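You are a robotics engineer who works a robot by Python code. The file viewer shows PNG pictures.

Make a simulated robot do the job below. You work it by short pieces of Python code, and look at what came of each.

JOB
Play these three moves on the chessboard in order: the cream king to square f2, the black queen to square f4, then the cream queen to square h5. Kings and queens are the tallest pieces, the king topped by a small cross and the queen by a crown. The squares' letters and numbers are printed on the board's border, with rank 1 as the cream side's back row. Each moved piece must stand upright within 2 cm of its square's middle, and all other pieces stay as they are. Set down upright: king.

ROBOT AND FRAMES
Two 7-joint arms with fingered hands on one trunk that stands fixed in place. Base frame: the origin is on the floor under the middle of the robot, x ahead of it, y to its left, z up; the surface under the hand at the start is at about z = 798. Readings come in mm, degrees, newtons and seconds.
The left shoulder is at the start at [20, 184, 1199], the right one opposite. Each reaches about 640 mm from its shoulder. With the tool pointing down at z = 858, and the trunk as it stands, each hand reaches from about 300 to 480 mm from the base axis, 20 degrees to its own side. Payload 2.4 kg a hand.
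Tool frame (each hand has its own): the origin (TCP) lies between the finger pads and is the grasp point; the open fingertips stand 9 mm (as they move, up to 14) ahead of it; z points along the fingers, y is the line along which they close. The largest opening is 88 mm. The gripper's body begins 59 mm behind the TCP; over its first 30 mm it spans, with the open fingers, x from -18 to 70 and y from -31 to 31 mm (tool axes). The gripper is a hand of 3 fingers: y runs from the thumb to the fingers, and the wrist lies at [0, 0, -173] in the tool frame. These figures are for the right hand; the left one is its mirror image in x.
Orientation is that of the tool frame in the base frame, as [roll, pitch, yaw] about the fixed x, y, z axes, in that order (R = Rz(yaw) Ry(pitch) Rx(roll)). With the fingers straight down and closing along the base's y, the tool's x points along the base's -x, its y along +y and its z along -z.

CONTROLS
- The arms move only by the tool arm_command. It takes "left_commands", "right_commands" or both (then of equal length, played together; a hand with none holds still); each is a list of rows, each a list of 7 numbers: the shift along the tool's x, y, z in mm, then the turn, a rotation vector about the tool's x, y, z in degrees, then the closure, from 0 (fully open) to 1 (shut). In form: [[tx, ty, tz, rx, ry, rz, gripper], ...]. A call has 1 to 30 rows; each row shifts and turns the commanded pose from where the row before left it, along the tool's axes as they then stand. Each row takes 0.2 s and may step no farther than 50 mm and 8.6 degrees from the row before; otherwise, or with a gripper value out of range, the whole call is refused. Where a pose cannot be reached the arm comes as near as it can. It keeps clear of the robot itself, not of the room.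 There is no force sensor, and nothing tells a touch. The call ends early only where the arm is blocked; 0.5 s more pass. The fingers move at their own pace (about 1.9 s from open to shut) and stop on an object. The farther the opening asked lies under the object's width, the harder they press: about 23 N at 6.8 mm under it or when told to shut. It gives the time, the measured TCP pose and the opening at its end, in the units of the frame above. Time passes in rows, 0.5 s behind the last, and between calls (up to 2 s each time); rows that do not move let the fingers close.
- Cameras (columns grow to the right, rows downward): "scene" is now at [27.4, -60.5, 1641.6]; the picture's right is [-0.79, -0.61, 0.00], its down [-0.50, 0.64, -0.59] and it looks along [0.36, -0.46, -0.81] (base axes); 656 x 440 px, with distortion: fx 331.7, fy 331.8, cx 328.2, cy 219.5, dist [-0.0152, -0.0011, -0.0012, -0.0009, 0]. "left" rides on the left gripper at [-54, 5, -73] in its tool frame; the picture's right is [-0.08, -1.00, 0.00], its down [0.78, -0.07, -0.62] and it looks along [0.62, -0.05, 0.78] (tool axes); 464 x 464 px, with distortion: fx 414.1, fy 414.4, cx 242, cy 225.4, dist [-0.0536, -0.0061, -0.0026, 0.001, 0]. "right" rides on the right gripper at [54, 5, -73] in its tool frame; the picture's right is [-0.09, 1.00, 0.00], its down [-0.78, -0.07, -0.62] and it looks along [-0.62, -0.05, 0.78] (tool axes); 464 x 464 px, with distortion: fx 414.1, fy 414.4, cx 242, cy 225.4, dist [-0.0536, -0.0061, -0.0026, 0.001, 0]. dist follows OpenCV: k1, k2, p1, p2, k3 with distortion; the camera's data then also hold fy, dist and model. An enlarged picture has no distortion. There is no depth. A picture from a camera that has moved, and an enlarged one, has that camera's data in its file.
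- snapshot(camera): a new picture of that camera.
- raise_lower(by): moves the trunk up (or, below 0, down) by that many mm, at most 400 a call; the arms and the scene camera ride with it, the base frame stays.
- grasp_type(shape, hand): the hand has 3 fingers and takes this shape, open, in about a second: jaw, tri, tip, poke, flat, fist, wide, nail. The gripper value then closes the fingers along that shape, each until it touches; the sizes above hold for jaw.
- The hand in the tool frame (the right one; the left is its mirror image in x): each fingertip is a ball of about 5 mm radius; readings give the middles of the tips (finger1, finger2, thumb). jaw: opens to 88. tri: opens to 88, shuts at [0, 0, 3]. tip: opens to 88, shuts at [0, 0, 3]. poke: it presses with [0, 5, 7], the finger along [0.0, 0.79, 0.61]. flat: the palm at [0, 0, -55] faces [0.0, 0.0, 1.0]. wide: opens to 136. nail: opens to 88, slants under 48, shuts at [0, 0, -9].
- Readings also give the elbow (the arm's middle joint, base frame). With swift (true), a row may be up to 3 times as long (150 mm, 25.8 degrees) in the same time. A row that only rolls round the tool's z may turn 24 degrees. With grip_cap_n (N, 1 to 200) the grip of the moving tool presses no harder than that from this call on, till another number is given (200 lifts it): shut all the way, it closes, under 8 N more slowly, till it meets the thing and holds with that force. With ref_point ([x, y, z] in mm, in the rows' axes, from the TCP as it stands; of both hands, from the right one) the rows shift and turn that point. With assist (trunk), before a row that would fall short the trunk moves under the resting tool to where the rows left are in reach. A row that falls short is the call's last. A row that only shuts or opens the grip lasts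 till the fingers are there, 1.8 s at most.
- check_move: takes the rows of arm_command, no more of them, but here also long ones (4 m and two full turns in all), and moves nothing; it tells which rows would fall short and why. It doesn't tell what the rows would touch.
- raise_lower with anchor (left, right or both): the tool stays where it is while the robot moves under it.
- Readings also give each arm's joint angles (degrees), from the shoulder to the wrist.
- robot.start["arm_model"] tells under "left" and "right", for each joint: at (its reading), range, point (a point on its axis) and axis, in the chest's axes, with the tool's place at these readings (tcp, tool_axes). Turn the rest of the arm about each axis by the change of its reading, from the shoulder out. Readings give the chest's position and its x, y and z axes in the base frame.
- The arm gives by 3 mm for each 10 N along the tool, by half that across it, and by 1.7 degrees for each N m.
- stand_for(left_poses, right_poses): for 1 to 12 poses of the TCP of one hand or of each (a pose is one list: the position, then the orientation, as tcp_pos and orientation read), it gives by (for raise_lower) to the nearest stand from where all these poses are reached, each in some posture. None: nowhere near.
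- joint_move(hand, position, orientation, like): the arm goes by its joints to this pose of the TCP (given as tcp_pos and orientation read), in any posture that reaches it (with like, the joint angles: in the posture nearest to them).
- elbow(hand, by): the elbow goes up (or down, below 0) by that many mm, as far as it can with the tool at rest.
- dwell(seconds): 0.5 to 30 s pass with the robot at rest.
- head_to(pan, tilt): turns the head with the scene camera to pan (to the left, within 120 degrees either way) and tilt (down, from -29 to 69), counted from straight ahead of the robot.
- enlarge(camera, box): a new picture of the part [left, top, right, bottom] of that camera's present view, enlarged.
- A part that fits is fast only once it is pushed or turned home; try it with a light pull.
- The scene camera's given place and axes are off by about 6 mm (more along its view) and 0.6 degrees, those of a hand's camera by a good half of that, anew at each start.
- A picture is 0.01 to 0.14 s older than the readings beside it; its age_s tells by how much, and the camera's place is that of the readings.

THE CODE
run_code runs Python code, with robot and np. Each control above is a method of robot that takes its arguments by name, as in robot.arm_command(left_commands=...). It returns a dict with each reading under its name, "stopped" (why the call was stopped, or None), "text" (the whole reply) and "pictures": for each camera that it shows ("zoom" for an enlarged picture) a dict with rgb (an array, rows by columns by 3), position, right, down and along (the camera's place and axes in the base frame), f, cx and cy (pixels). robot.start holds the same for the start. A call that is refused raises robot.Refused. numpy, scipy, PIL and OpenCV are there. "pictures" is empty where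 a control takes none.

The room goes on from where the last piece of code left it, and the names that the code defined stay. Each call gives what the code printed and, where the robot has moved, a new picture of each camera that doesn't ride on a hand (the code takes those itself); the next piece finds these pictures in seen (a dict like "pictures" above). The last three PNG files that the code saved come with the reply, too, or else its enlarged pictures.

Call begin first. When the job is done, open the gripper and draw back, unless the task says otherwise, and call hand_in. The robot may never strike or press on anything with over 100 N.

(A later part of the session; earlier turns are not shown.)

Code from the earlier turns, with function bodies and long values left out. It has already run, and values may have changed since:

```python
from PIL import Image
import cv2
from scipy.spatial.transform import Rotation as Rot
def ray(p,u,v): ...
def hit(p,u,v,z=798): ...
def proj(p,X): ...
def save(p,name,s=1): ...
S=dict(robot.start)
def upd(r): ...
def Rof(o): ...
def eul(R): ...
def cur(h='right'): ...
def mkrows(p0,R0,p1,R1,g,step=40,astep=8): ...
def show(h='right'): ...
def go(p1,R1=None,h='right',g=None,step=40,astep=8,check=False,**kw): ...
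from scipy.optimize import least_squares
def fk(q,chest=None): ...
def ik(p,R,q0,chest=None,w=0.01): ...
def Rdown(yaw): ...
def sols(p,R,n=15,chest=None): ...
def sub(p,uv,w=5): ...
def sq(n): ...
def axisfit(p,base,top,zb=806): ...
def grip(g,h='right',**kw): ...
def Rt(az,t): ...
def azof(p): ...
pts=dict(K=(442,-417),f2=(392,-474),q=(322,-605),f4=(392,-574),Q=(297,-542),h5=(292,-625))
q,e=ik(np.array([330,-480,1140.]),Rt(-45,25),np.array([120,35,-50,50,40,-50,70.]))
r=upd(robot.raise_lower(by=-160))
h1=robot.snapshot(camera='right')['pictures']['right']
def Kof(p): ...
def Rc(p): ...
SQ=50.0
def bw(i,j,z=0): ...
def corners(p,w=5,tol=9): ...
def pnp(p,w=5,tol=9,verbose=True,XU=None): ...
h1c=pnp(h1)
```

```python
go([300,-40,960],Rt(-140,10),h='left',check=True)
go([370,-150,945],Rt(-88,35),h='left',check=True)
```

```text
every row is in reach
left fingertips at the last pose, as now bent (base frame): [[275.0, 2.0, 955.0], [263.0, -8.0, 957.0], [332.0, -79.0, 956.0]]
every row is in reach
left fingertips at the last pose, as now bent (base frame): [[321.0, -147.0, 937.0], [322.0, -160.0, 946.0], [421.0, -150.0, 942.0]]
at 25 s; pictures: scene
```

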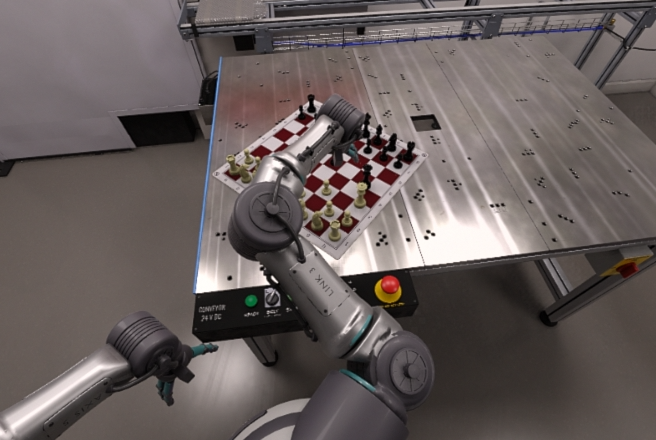

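```python
go([300,-40,960],Rt(-140,10),h='left')
go([370,-150,945],Rt(-88,35),h='left')
L0=robot.snapshot(camera='left')['pictures']['left'];save(L0,'a.png',2)
def zoom(cam,X,half,full=None):
    full=full or robot.snapshot(camera=cam)['pictures'][cam]
    u=proj(full,np.array(X,float))[0]
    H,Wd=full['rgb'].shape[:2];hw=half*Wd/H
    cx=np.clip(u[0],hw,Wd-hw);cy=np.clip(u[1],half,H-half)
    return robot.enlarge(camera=cam,box=[int(cx-hw),int(cy-half),int(cx+hw),int(cy+half)])['pictures']['zoom']
def saveL(p,name,s=2,gam=0.8):
    im=(255*(p['rgb'][::-1,::-1]/255.)**gam).astype(np.uint8);save({'rgb':im},name,s)
LK=zoom('left',[442,-417,842],60,L0);saveL(LK,'b.png')
LQ=zoom('left',[310,-570,842],50,L0);saveL(LQ,'c.png')
```

```text
left pos [301.3, -40.1, 959.8] ori [179.9, -10.1, -140.1] open 88.0 J [119.6, 5.1, 72.5, 83.8, 131.0, 77.0, 19.4] elbow [232.3, 179.9, 1154.1] chest [-0.0, -1.0, 1041.0] stopped None
left pos [367.9, -150.5, 945.1] ori [-179.7, -34.9, -88.1] open 88.0 J [109.8, -6.3, 69.5, 62.8, 136.4, 49.4, 56.9] elbow [243.4, 136.0, 1116.0] chest [-0.0, -1.1, 1041.0] stopped None
at 28 s; pictures: scene, a.png, b.png, c.png
```

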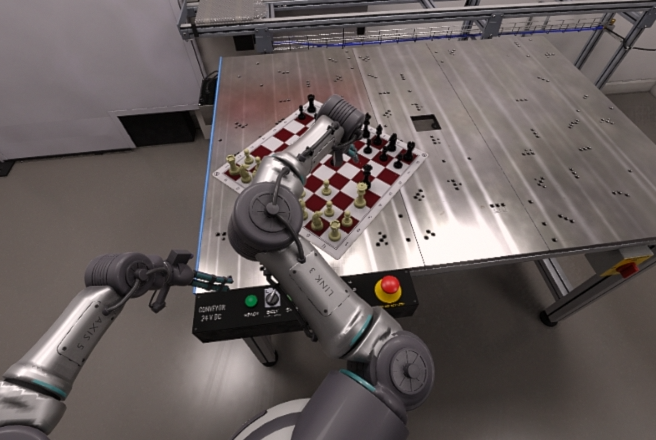

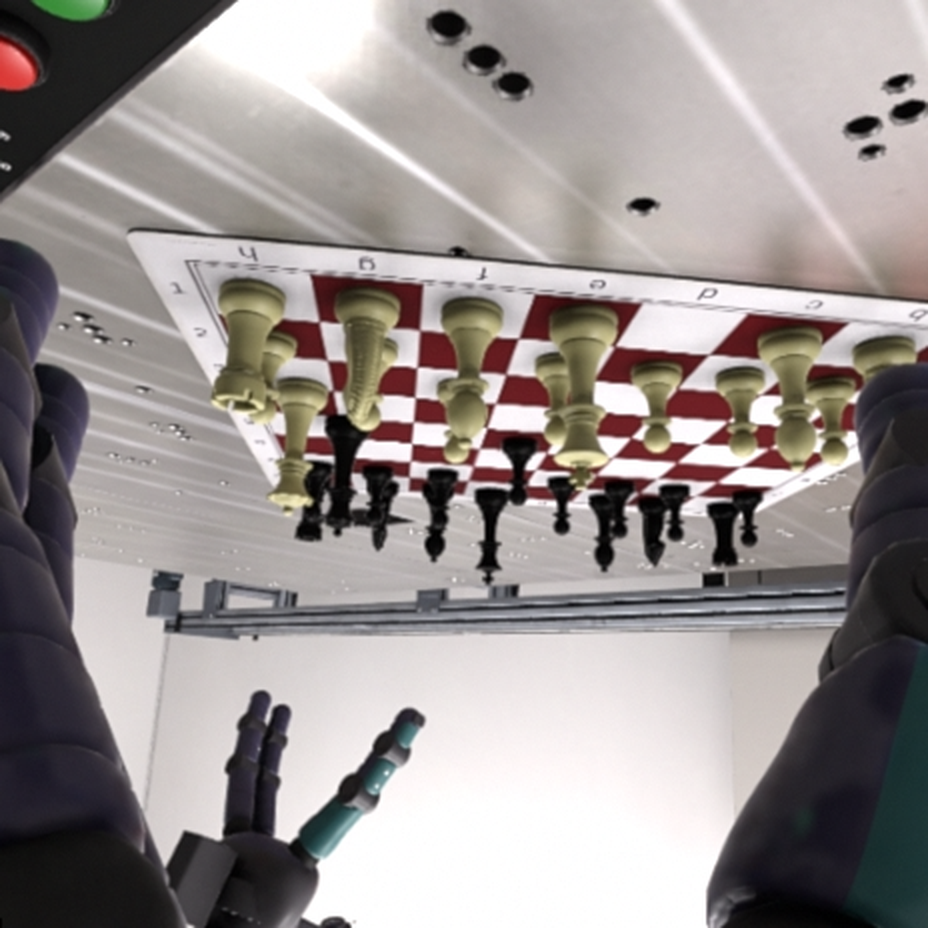

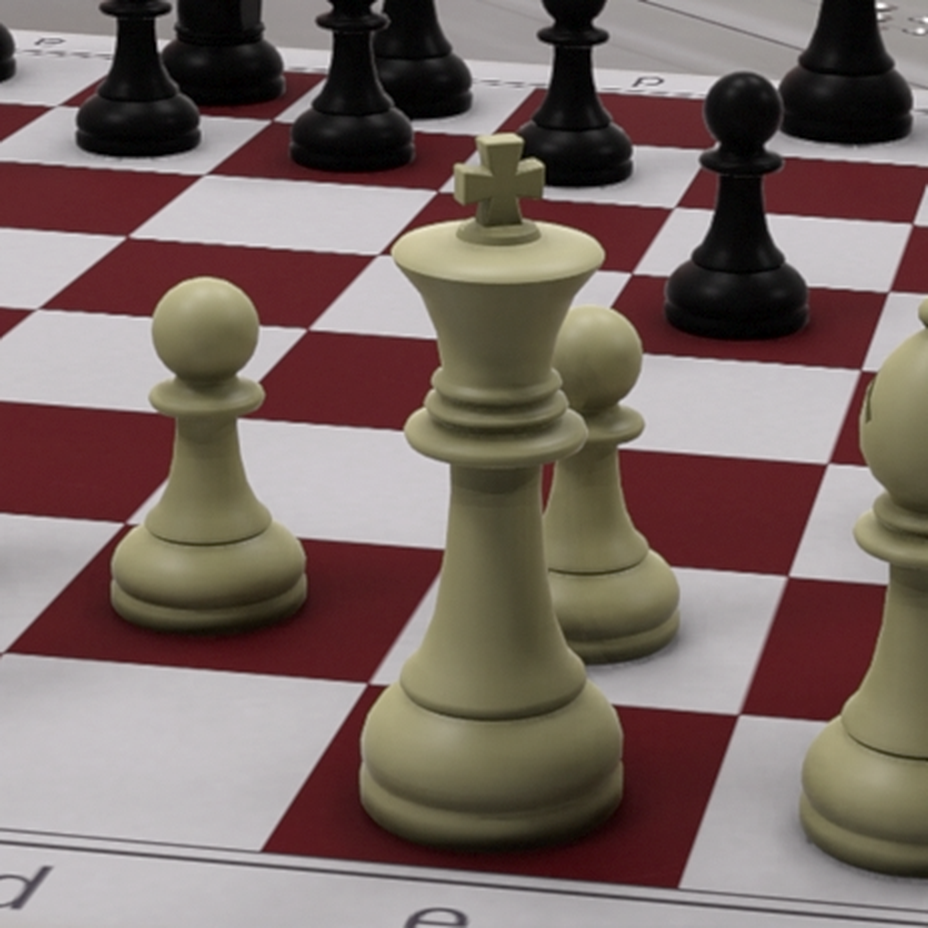

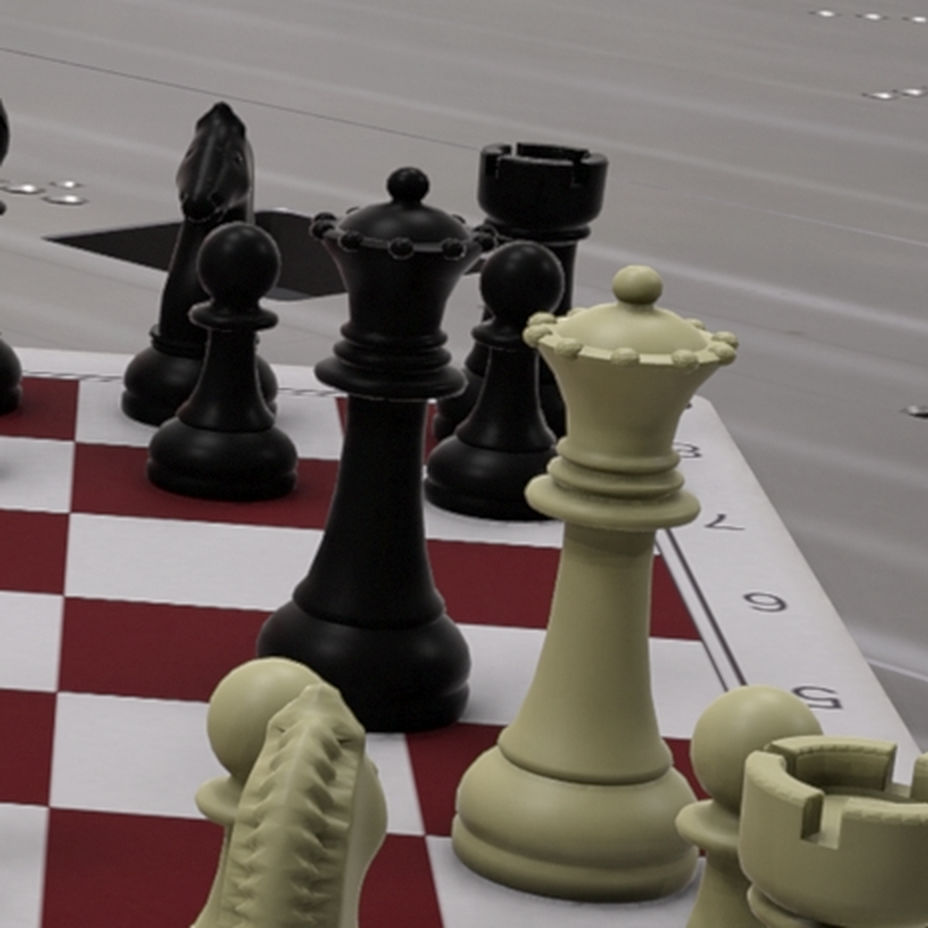

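```python
def unf(uv,s=2): return (463.5-(uv[0]+.5)/s, 463.5-(uv[1]+.5)/s)
def prof(p,xy,feats):
    res=[]
    for n,(uv,wd) in feats.items():
        d=ray(p,*unf(uv));t=((np.array(xy)-p['position'][:2])@d[:2])/(d[:2]@d[:2]);T=p['position']+t*d
        res.append(T[2]);print('  ',n,T,'h %.1f dia %.1f'%(T[2]-res[0],wd/2/p['f']*((T-p['position'])@p['along'])))
prof(LK,(442,-417),dict(base=((491,798),260),shoulder=((493,682),186),stem=((496,560),104),stemtop=((496,470),92),collar=((496,430),181),ring=((497,385),130),neck=((497,355),112),rim=((498,255),213),top=((500,137),40)))
prof(LQ,(297,-542),dict(base=((574,860),244),stemtop=((609,530),88),collar=((612,501),175),ring=((617,455),122),neck=((620,425),108),rim=((631,338),214),top=((639,266),0)))
print(hit(LK,*unf((491,798))),hit(LK,*unf((369,685))),bw(4,1),hit(LK,*unf((740,714))),bw(5,1))
```

```text
base [ 438.4 -417.8  797.5] h 0.0 dia 32.1
   shoulder [ 438.3 -417.8  813. ] h 15.6 dia 22.7
   stem [ 438.1 -417.8  829. ] h 31.6 dia 12.5
   stemtop [ 438.2 -417.8  840.6] h 43.1 dia 11.0
   collar [ 438.2 -417.8  845.7] h 48.2 dia 21.6
   ring [ 438.1 -417.8  851.3] h 53.9 dia 15.4
   neck [ 438.2 -417.8  855.1] h 57.6 dia 13.2
   rim [ 438.2 -417.8  867.4] h 69.9 dia 24.9
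   top [ 438.  -417.9  881.7] h 84.2 dia 4.6
   base [ 293.  -541.4  797. ] h 0.0 dia 32.0
   stemtop [ 293.3 -541.5  842.1] h 45.1 dia 11.2
   collar [ 293.3 -541.5  845.9] h 49.0 dia 22.3
   ring [ 293.3 -541.5  852. ] h 55.0 dia 15.5
   neck [ 293.4 -541.5  856. ] h 59.0 dia 13.7
   rim [ 293.3 -541.5  867.3] h 70.3 dia 26.9
   top [ 293.3 -541.5  876.5] h 79.6 dia 0.0
[ 438.2 -416.7  798. ] [ 461.2 -446.3  798. ] [ 467.2 -448.6  798. ] [ 411.7 -446.9  798. ] [ 417.2 -448.6  798. ]
at 28 s; pictures: none, as the robot has not moved
```

```python
CAL=[(h1,h1c,np.array([331.6,-479.4,991.5]),Rof([179.9,-25.6,-45.1]))]
def rsnap(name=None,s=2,cal=True):
    p=robot.snapshot(camera='right')['pictures']['right']
    if name: save({'rgb':(255*(p['rgb']/255.)**0.8).astype(np.uint8)},name,s)
    q=None
    if cal:
        try:
            q=pnp(p,tol=12);CAL.append((p,q,*cur()))
        except Exception as e: print('pnp fail',e)
    return p,q
RK=Rt(-33,10)
go([385,-490,975],Rt(-40,15),step=25);robot.dwell(seconds=0.5);rsnap('a.png',1.5)
go([438,-418,925],RK,step=25);grip(0.5)
h2,h2c=rsnap('b.png')
saveL(zoom('left',[442,-417,880],90),'c.png')
```

```text
right pos [385.9, -489.6, 974.8] ori [-179.7, -14.7, -39.9] open 87.9 J [110.0, 16.4, -83.5, 46.7, 73.7, -81.0, 66.8] elbow [231.7, -274.6, 1112.4] chest [-0.0, -0.9, 1041.0] stopped None
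n 9 dpos [ 4.2 -0.7  2.3] drot [0.27, -0.55, -0.33] err med 0.12 max 0.17
right pos [437.1, -416.1, 926.0] ori [-180.0, -10.2, -33.0] open 87.9 J [102.0, 10.0, -79.7, 39.6, 75.7, -81.5, 74.1] elbow [246.5, -250.7, 1084.4] chest [0.0, -0.0, 1039.4] stopped None
0.5 43.3 [[8.1, 26.6, 3.5], [-8.7, 27.3, 3.3], [0.3, -27.8, 2.2]] None
n 2 dpos [ 4.5 -0.1  1.9] drot [0.49, -0.1, -0.41] err med 0.00 max 0.00
at 34 s; pictures: scene, a.png, b.png, c.png
```

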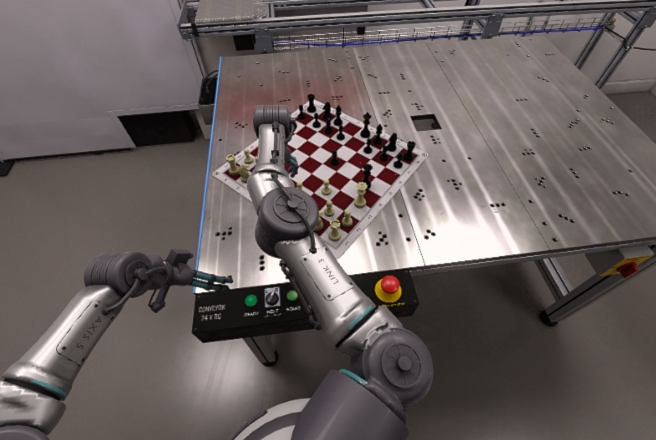

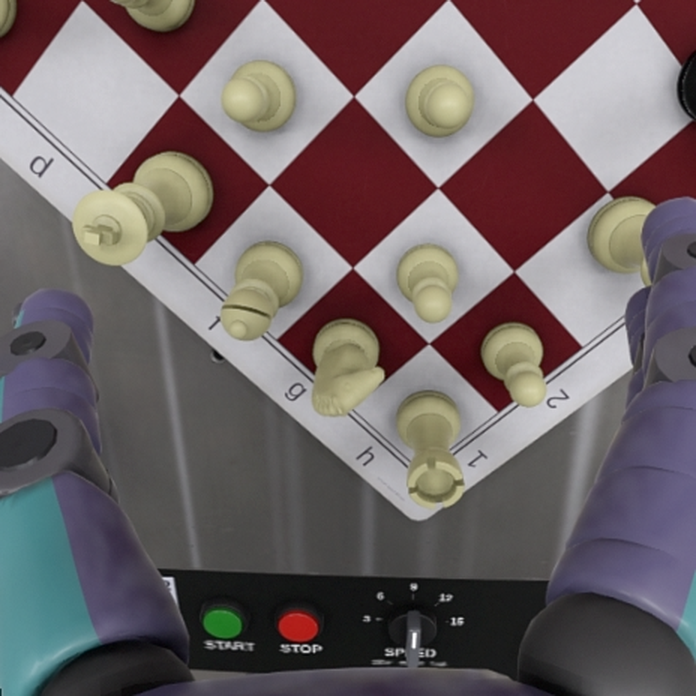

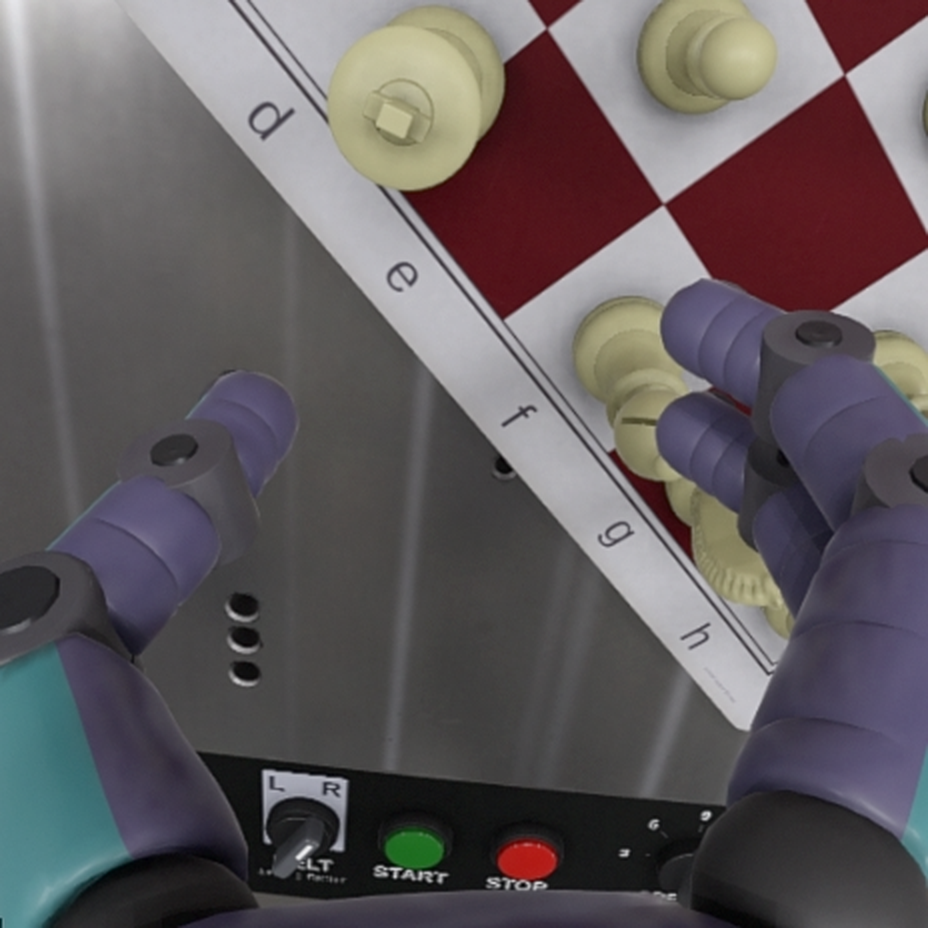

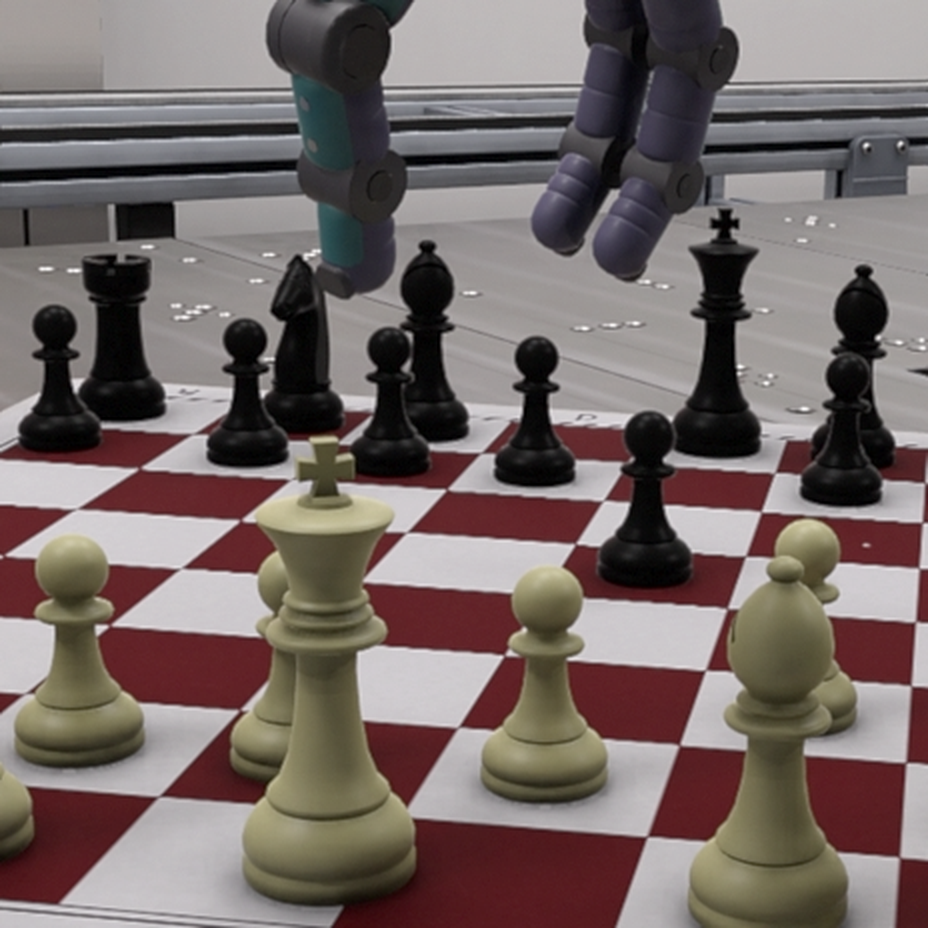

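```python
L1=robot.snapshot(camera='left')['pictures']['left']
upd(robot.dwell(seconds=2))
L2=robot.snapshot(camera='left')['pictures']['left']
crop=lambda p:cv2.resize(p['rgb'][100:310,50:440][::-1,::-1],None,fx=2.4,fy=2.4,interpolation=cv2.INTER_CUBIC)
Image.fromarray(np.vstack([crop(L0),crop(L1),crop(L2)])).save('a.png')
h3,h3c=rsnap('b.png')
print(S['text'])
```

```text
n 2 dpos [ 4.4 -0.1  1.9] drot [0.48, -0.1, -0.42] err med 0.00 max 0.00
clock: 35.8
left_tcp_pos: [368.1, -150.5, 945.0]
left_orientation: [-179.6, -34.7, -88.2]
left_opening: 88.0
left_shape: jaw
left_fingertips: [[-7.8, 49.1, 2.7], [7.5, 49.4, 2.8], [-0.1, -49.6, 3.4]]
left_joint angles: [109.9, -6.3, 69.7, 62.6, 136.5, 49.6, 56.8]
left_elbow: [244.0, 131.9, 1110.9]
right_tcp_pos: [437.1, -416.1, 926.0]
right_orientation: [-180.0, -10.2, -33.0]
right_opening: 44.4
right_shape: jaw
right_fingertips: [[8.1, 26.6, 3.5], [-8.7, 27.3, 3.3], [0.0, -28.0, 2.8]]
right_joint angles: [102.0, 10.0, -79.7, 39.6, 75.7, -81.5, 74.1]
right_elbow: [246.5, -250.7, 1084.4]
trunk travel left (down, up): [-252.0, 578.0]
chest position: [0.0, 0.1, 1039.4]
chest axes: [[1.0, 0.0, -0.0003], [0.0, 1.0, 0.0001], [0.0003, -0.0001, 1.0]]
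head pan, tilt: [-52.1, 54.1]
at 36 s; pictures: scene, a.png, b.png
```

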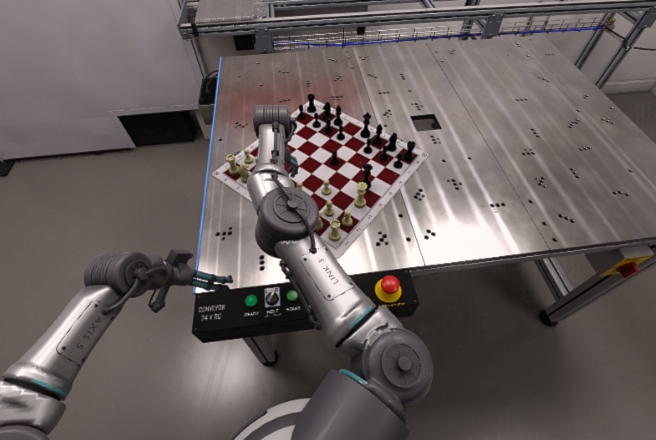

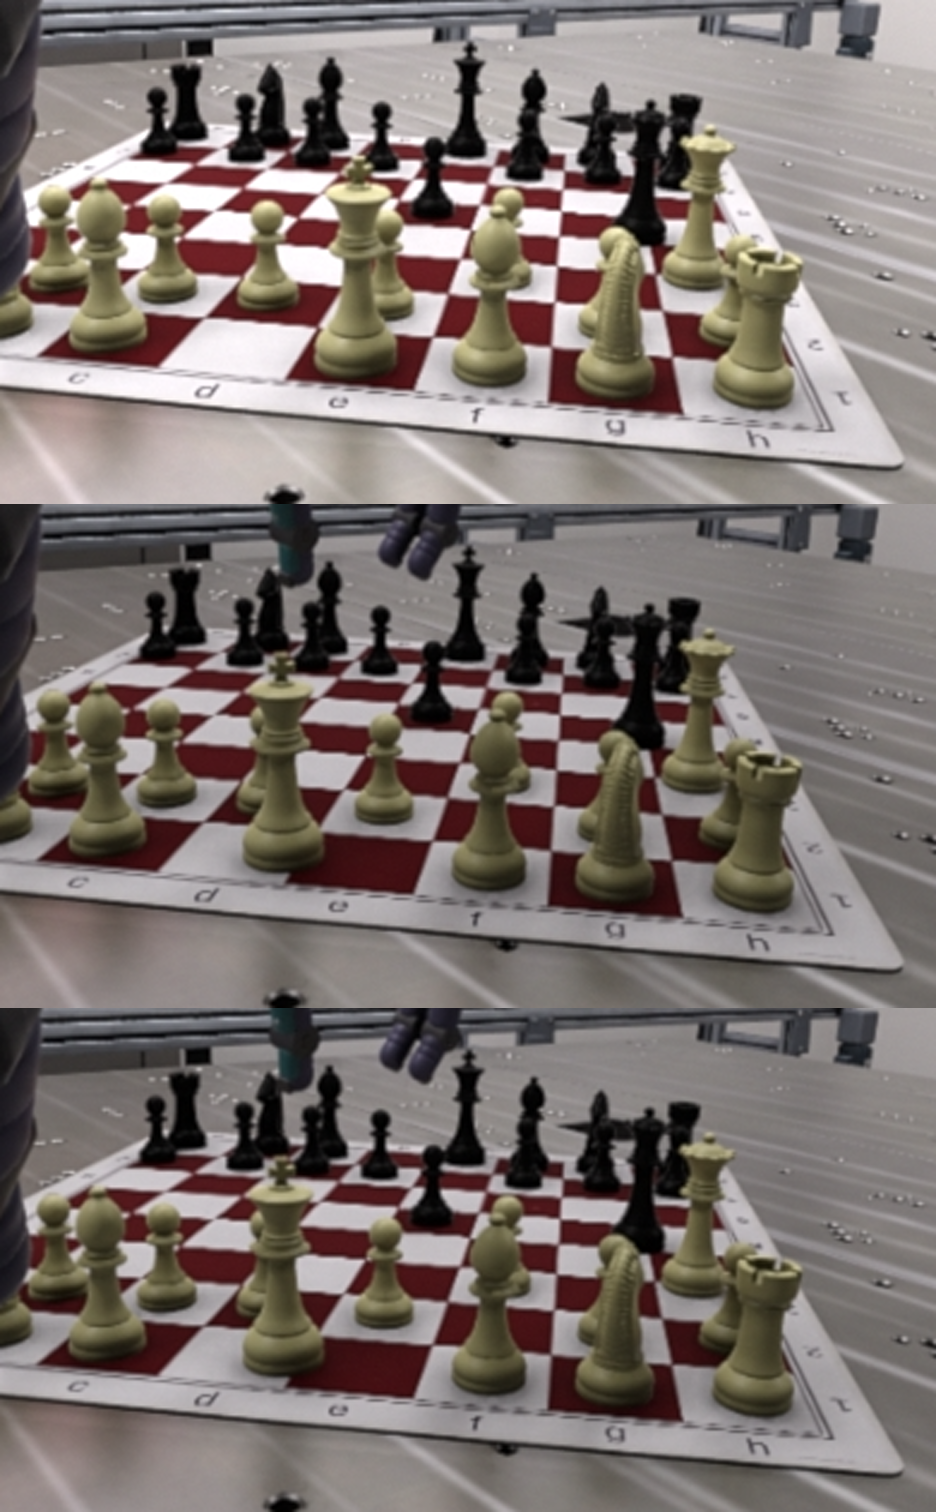

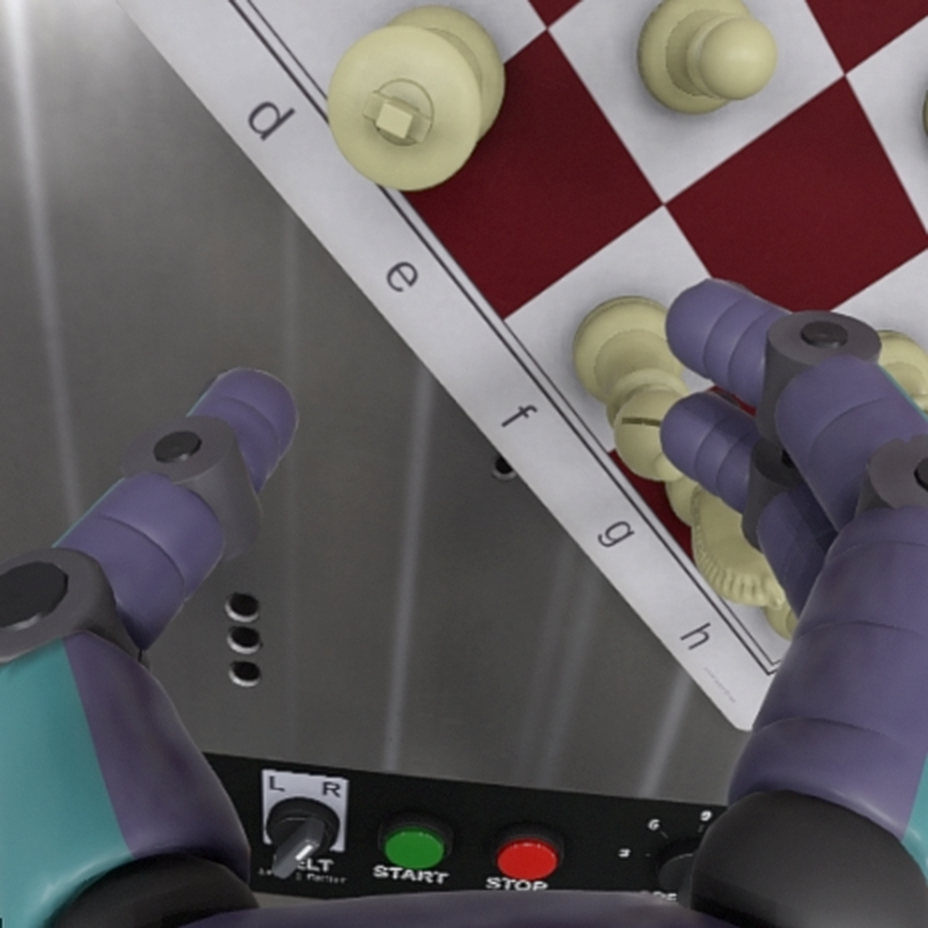

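```python
def d2(uv,s=2): return (np.array(uv,float)+.5)/s-.5
def u2(uv,s=2): return (np.array(uv)+.5)*s-.5
p0,R0=cur()
for t in S['right_fingertips']: print(t,u2(proj(h3,p0+R0@np.array(t))[0]))
print('cam in tool',R0.T@(h3['position']-p0))
# improved pnp with manual extra points
XU=(np.array([bw(4,1),bw(5,1),bw(5,2),bw(5,0)]),np.array([*sub(h3,d2([(547,28),(664,204),(845,75)]),4),d2((504,320))],float))
h3c=pnp(h3,XU=XU)
for c in (h3,h3c):
    print('rim',hit(c,*d2((406,107)),z=868),'top',hit(c,*d2((394,120)),z=882.2))
print('old K',hit(h1c,*d2((52,241)),z=868),hit(CAL[1][1],*d2((110,227),1.5),z=868))
print('Q',hit(h1c,*d2((792,241)),z=868.3),hit(h1c,*d2((801,241)),z=875))
```

```text
[8.1, 26.6, 3.5] [741.2 338. ]
[-8.7, 27.3, 3.3] [732.3 461.7]
[0.0, -28.0, 2.8] [252.1 437.5]
cam in tool [ 55.    3.3 -72.1]
n 4 dpos [ 6.8 -1.2  2.1] drot [-0.11, -0.1, -0.14] err med 0.09 max 0.30
rim [ 468.  -421.8  868. ] top [ 468.  -421.3  882.2]
rim [ 474.8 -422.3  868. ] top [ 474.7 -421.8  882.2]
old K [ 443.1 -419.1  868. ] [ 443.5 -419.2  868. ]
Q [ 298.3 -543.1  868.3] [ 298.1 -543.   875. ]
at 36 s; pictures: none, as the robot has not moved
```

```python
for p,q,a,R in CAL: print(R.T@(p['position']-a), np.round(R.T@Rc(p),3).T.ravel().tolist())
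ps0=robot.start['pictures']['right'];Rs=Rof(robot.start['right_orientation'])
RCT=Rot.from_matrix([R.T@Rc(p) for p,q,a,R in CAL]+[Rs.T@Rc(ps0)]).mean().as_matrix()
def toolcam(dp=np.zeros(3),dr=np.zeros(3)):
    R=RCT@Rot.from_rotvec(np.radians(dr)).as_matrix()
    q=dict(h3);q.update(position=np.array([54,5,-73.])+dp,right=R[:,0],down=R[:,1],along=R[:,2]);return q
tips=np.array(S['right_fingertips']);obs=d2([(712,327),(704,434),(252,415)])
print(u2(proj(toolcam(),tips)))
dr=np.array([0.26,-0.48,-0.3])
s=least_squares(lambda x:np.r_[(proj(toolcam(x,dr),tips)-obs).ravel(),0.5*x],np.zeros(3));print(s.x,s.fun)
TC=toolcam(s.x,dr)
a=robot.enlarge(camera='right',box=[90,110,400,270])['pictures']['zoom'];save(a,'a.png',2)
```

```text
[ 54.6   6.1 -72.6] [-0.083, 0.997, 0.002, -0.782, -0.063, -0.62, -0.617, -0.053, 0.785]
[ 54.    3.4 -72.5] [-0.083, 0.997, 0.002, -0.783, -0.064, -0.618, -0.616, -0.053, 0.786]
[ 55.    3.3 -72.1] [-0.084, 0.996, -0.001, -0.78, -0.066, -0.622, -0.62, -0.052, 0.783]
[ 55.    3.3 -72.1] [-0.084, 0.996, -0.001, -0.78, -0.066, -0.622, -0.62, -0.052, 0.783]
[[724.7 328.2]
 [717.5 453. ]
 [237.8 427.8]]
[ 1.8  1.  -5.8] [-0.7 -2.7  0.7  3.4  0.2 -0.3  0.9  0.5 -2.9]
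at 36 s; pictures: a.png
```

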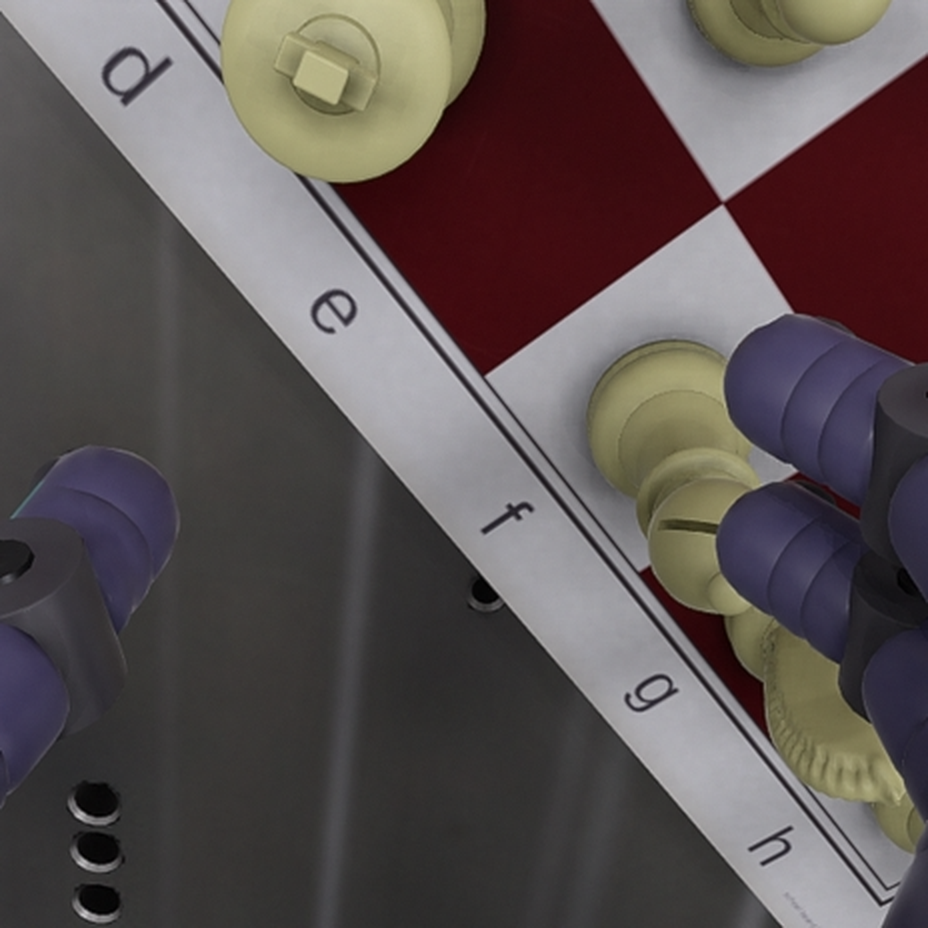

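```python
def rel(d,R1=None,step=10,**kw):
    p0,R0=cur();return go(p0+np.array(d,float),R1,step=step,**kw)
RK=Rt(-30,18)
go([469,-421,908],RK,step=15,astep=3)
upd(robot.dwell(seconds=0.5))
h4,h4c=rsnap('a.png')
Lz=zoom('left',[470,-420,865],70);saveL(Lz,'b.png')
```

```text
right pos [468.5, -423.3, 907.2] ori [-180.0, -17.8, -30.2] open 44.4 J [98.5, 12.0, -77.7, 33.7, 78.3, -72.0, 74.8] elbow [246.3, -262.8, 1066.1] chest [0.1, 0.1, 1039.4] stopped None
n 3 dpos [ 7.6 -0.3  2.6] drot [-0.24, -0.5, -0.24] err med 0.03 max 0.05
at 37 s; pictures: scene, a.png, b.png
```

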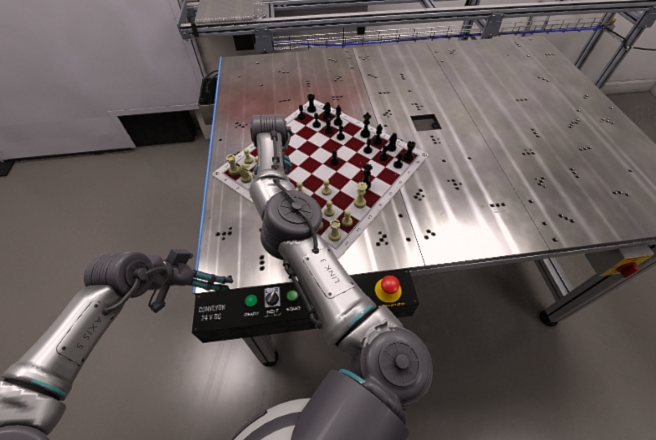

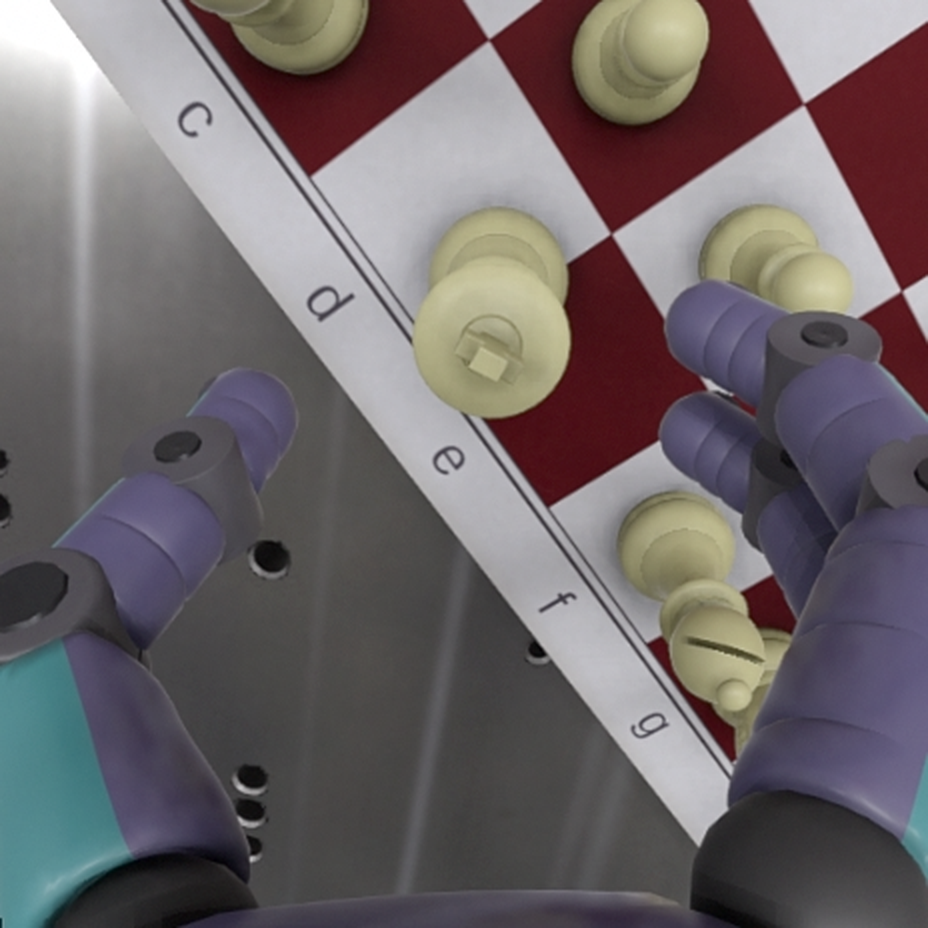

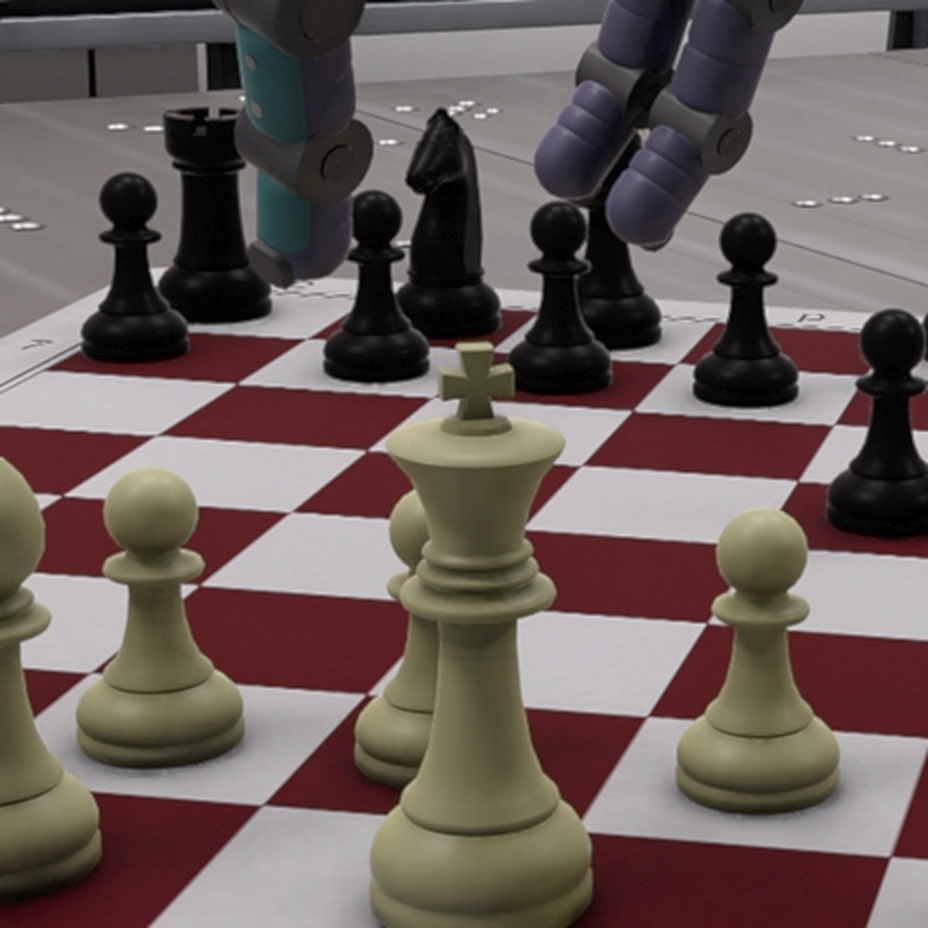

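```python
def tri(obs):
    A=np.zeros((3,3));b=np.zeros(3)
    for p,uv in obs:
        d=ray(p,*uv);M=np.eye(3)-np.outer(d,d);A+=M;b+=M@p['position']
    X=np.linalg.solve(A,b)
    return X,max(np.linalg.norm(np.cross(X-p['position'],ray(p,*uv))) for p,uv in obs)
CL={(3,1):(266,805),(4,1):(584,830),(5,1):(890,857),(3,2):(370,696),(4,2):(649,716),(4,3):(707,623),(2,3):(202,586),(2,4):(295,510),(3,5):(582,466),(4,6):(835,424),(3,6):(634,409),(1,4):(65,496),(1,5):(158,436),(1,6):(238,383)}
XU=(np.array([bw(*k) for k in CL]),sub(Lz,[unf(v) for v in CL.values()],3).astype(float))
Lzc=pnp(Lz,XU=XU)
CR={(3,1):(490,40),(4,1):(612,234),(4,2):(805,104),(5,2):(901,291)}
XU=(np.array([bw(*k) for k in CR]+[bw(3,0),bw(5,0),bw(6,0)]),np.r_[sub(h4,d2(list(CR.values())),4),d2([(311,176),(550,508),(650,643)])].astype(float))
h4c=pnp(h4,XU=XU)
T=[]
for n,a,b in [('F1',(712,327),(572,163)),('F2',(704,434),(645,210)),('T',(252,415),(311,240)),('rim',(492,337),(476,441)),('top',(488,363),(474,344))]:
    X,e=tri([(h4c,d2(a)),(Lzc,unf(b))]);print(n,X,round(e,2));T.append(X)
p0,R0=cur()
for t,X in zip(S['right_fingertips'],T): print(p0+R0@np.array(t), X-(p0+R0@np.array(t)), 'in cam', Rc(h4c).T@(X-h4c['position']),Rc(toolcam()).T@(np.array(t)-toolcam()['position']))
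```

```text
n 14 dpos [ 6.2  0.6 -3.7] drot [-0.58, -0.11, -0.08] err med 0.21 max 6.77
n 7 dpos [6.4 1.9 2.8] drot [0.41, -0.23, -0.16] err med 0.39 max 1.03
F1 [ 467.3 -447.9  902.9] 0.11
F2 [ 454.8 -440.9  898.1] 0.02
T [ 488.4 -396.6  900.1] 0.45
rim [ 474.4 -421.8  867.7] 0.21
top [ 474.2 -421.1  881.7] 0.06
[ 462.4 -450.8  906.6] [ 4.9  2.8 -3.8] in cam [ 25.8 -14.   93.3] [ 25.4 -13.   87.2]
[ 448.2 -443.3  901.7] [ 6.6  2.4 -3.6] in cam [ 27.3  -2.1 102.7] [27.5  0.2 97.4]
[ 483.2 -399.7  904.8] [ 5.2  3.1 -4.7] in cam [-28.3  -4.2 101.6] [-28.3  -2.7  94.6]
at 37 s; pictures: none, as the robot has not moved
```

```python
rel([0,0,-45],step=8)
upd(robot.dwell(seconds=0.5))
h5,_=rsnap('a.png',cal=False)
Lz=zoom('left',[470,-420,845],70);saveL(Lz,'b.png')
```

```text
right pos [468.6, -421.5, 862.2] ori [-180.0, -17.7, -29.7] open 44.4 J [93.4, 11.8, -74.1, 34.5, 79.4, -66.3, 73.5] elbow [251.9, -257.9, 1044.8] chest [0.1, -0.0, 1039.4] stopped None
at 39 s; pictures: scene, a.png, b.png
```

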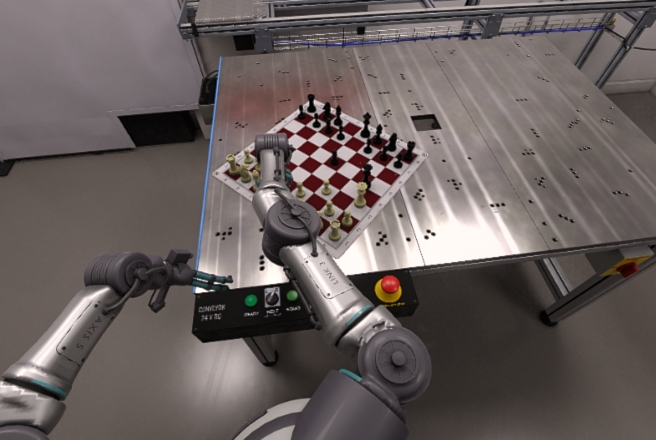

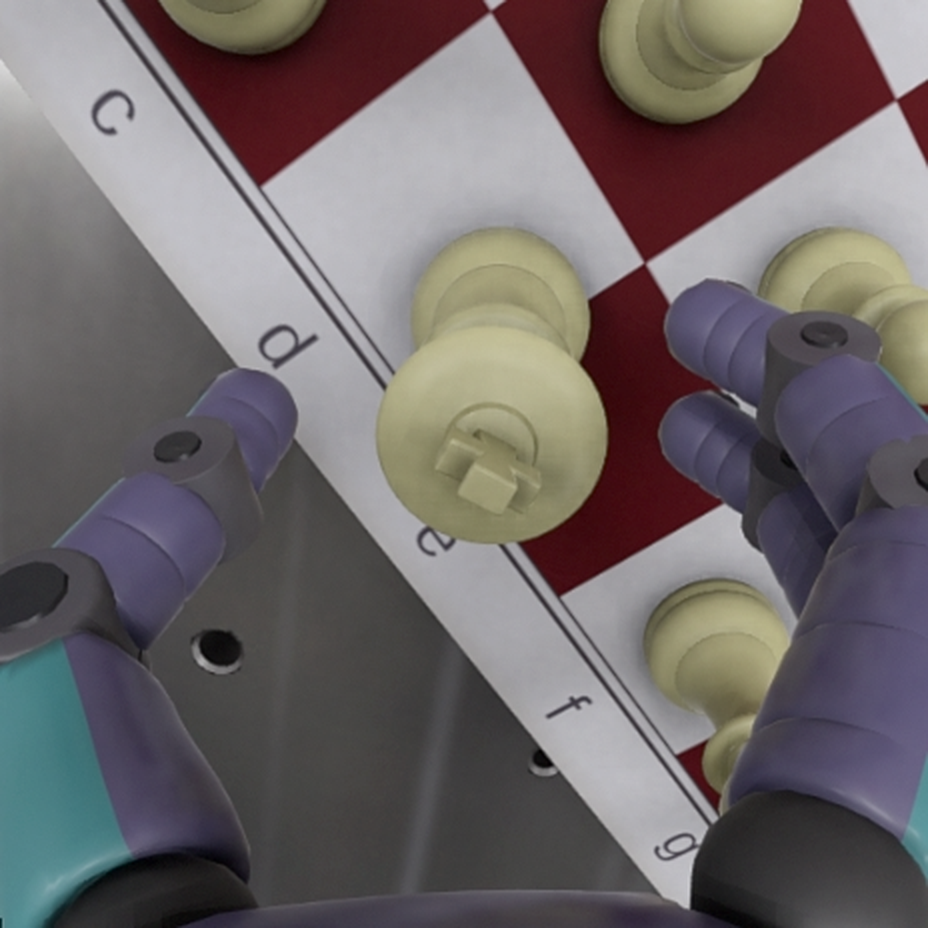

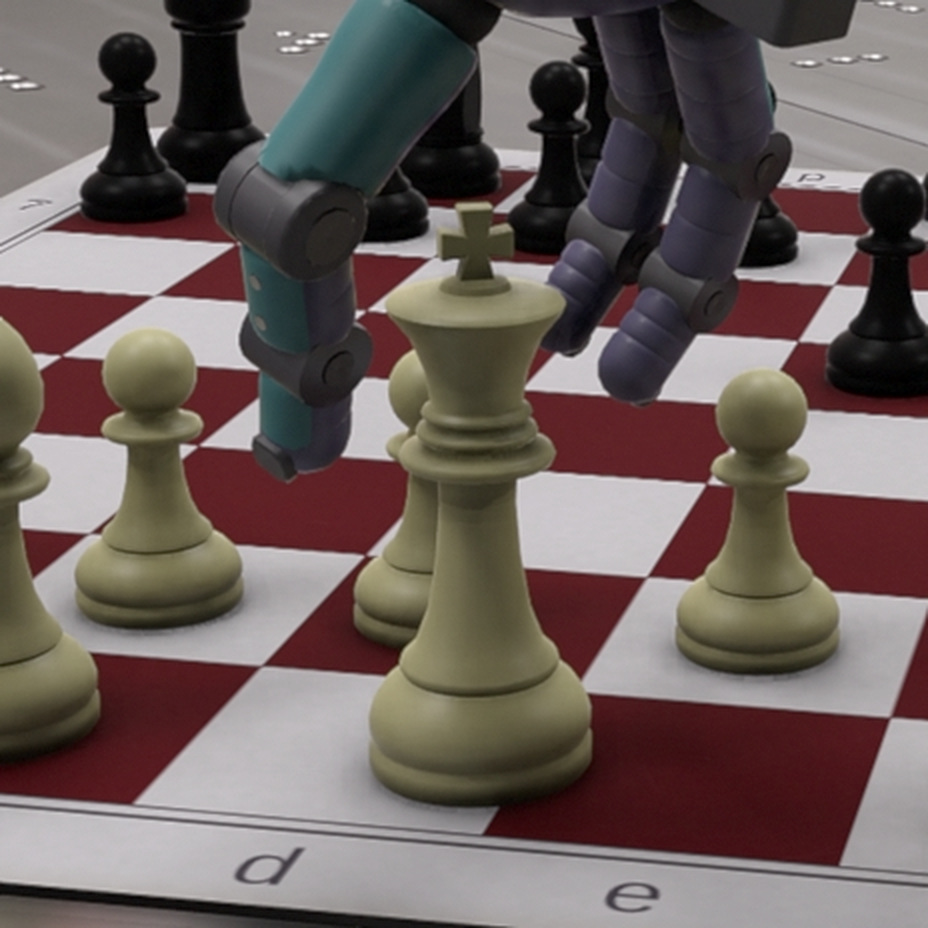

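```python
# tool-frame camera tied to the seen fingertips
Tc=np.array([Rc(h4c).T@(X-h4c['position']) for X in T[:3]])
TC=toolcam(np.zeros(3),dr);TC['position']=(tips-Tc@Rc(TC).T).mean(0);print(TC['position'])
def intool(uv,dh,R=None):
    "point seen at uv lying dh above the fingertip centre: offset along u (outward) and tool y from the fingertip centre"
    R=cur()[1] if R is None else R
    c=R@(TC['position']-np.array([0,0,3.]));d=R@ray(TC,*uv);X=c+d*(dh-c[2])/d[2]
    y=R[:,1];u=np.cross([0,0,1],y);return X,round(X@u,1),round(X@y,1)
print(intool(d2((492,435)),867.7-855.3))
rel([0,0,-23],step=6);grip(0.7)
h6,_=rsnap('a.png',cal=False)
Lz=zoom('left',[470,-420,845],70);saveL(Lz,'b.png')
```

```text
[ 56.1   6.  -79.1]
(array([-1.1, -1.2, 12.4]), np.float64(-0.4), np.float64(1.6))
right pos [469.0, -421.4, 840.4] ori [-179.9, -17.8, -29.8] open 44.4 J [90.5, 12.3, -72.5, 33.5, 79.8, -63.6, 73.8] elbow [245.8, -261.9, 1035.8] chest [0.1, 0.1, 1039.4] stopped None
0.7 24.2 [[8.3, 16.4, 2.7], [-7.8, 17.1, 3.5], [0.2, -17.9, 2.9]] None
at 42 s; pictures: scene, a.png, b.png
```

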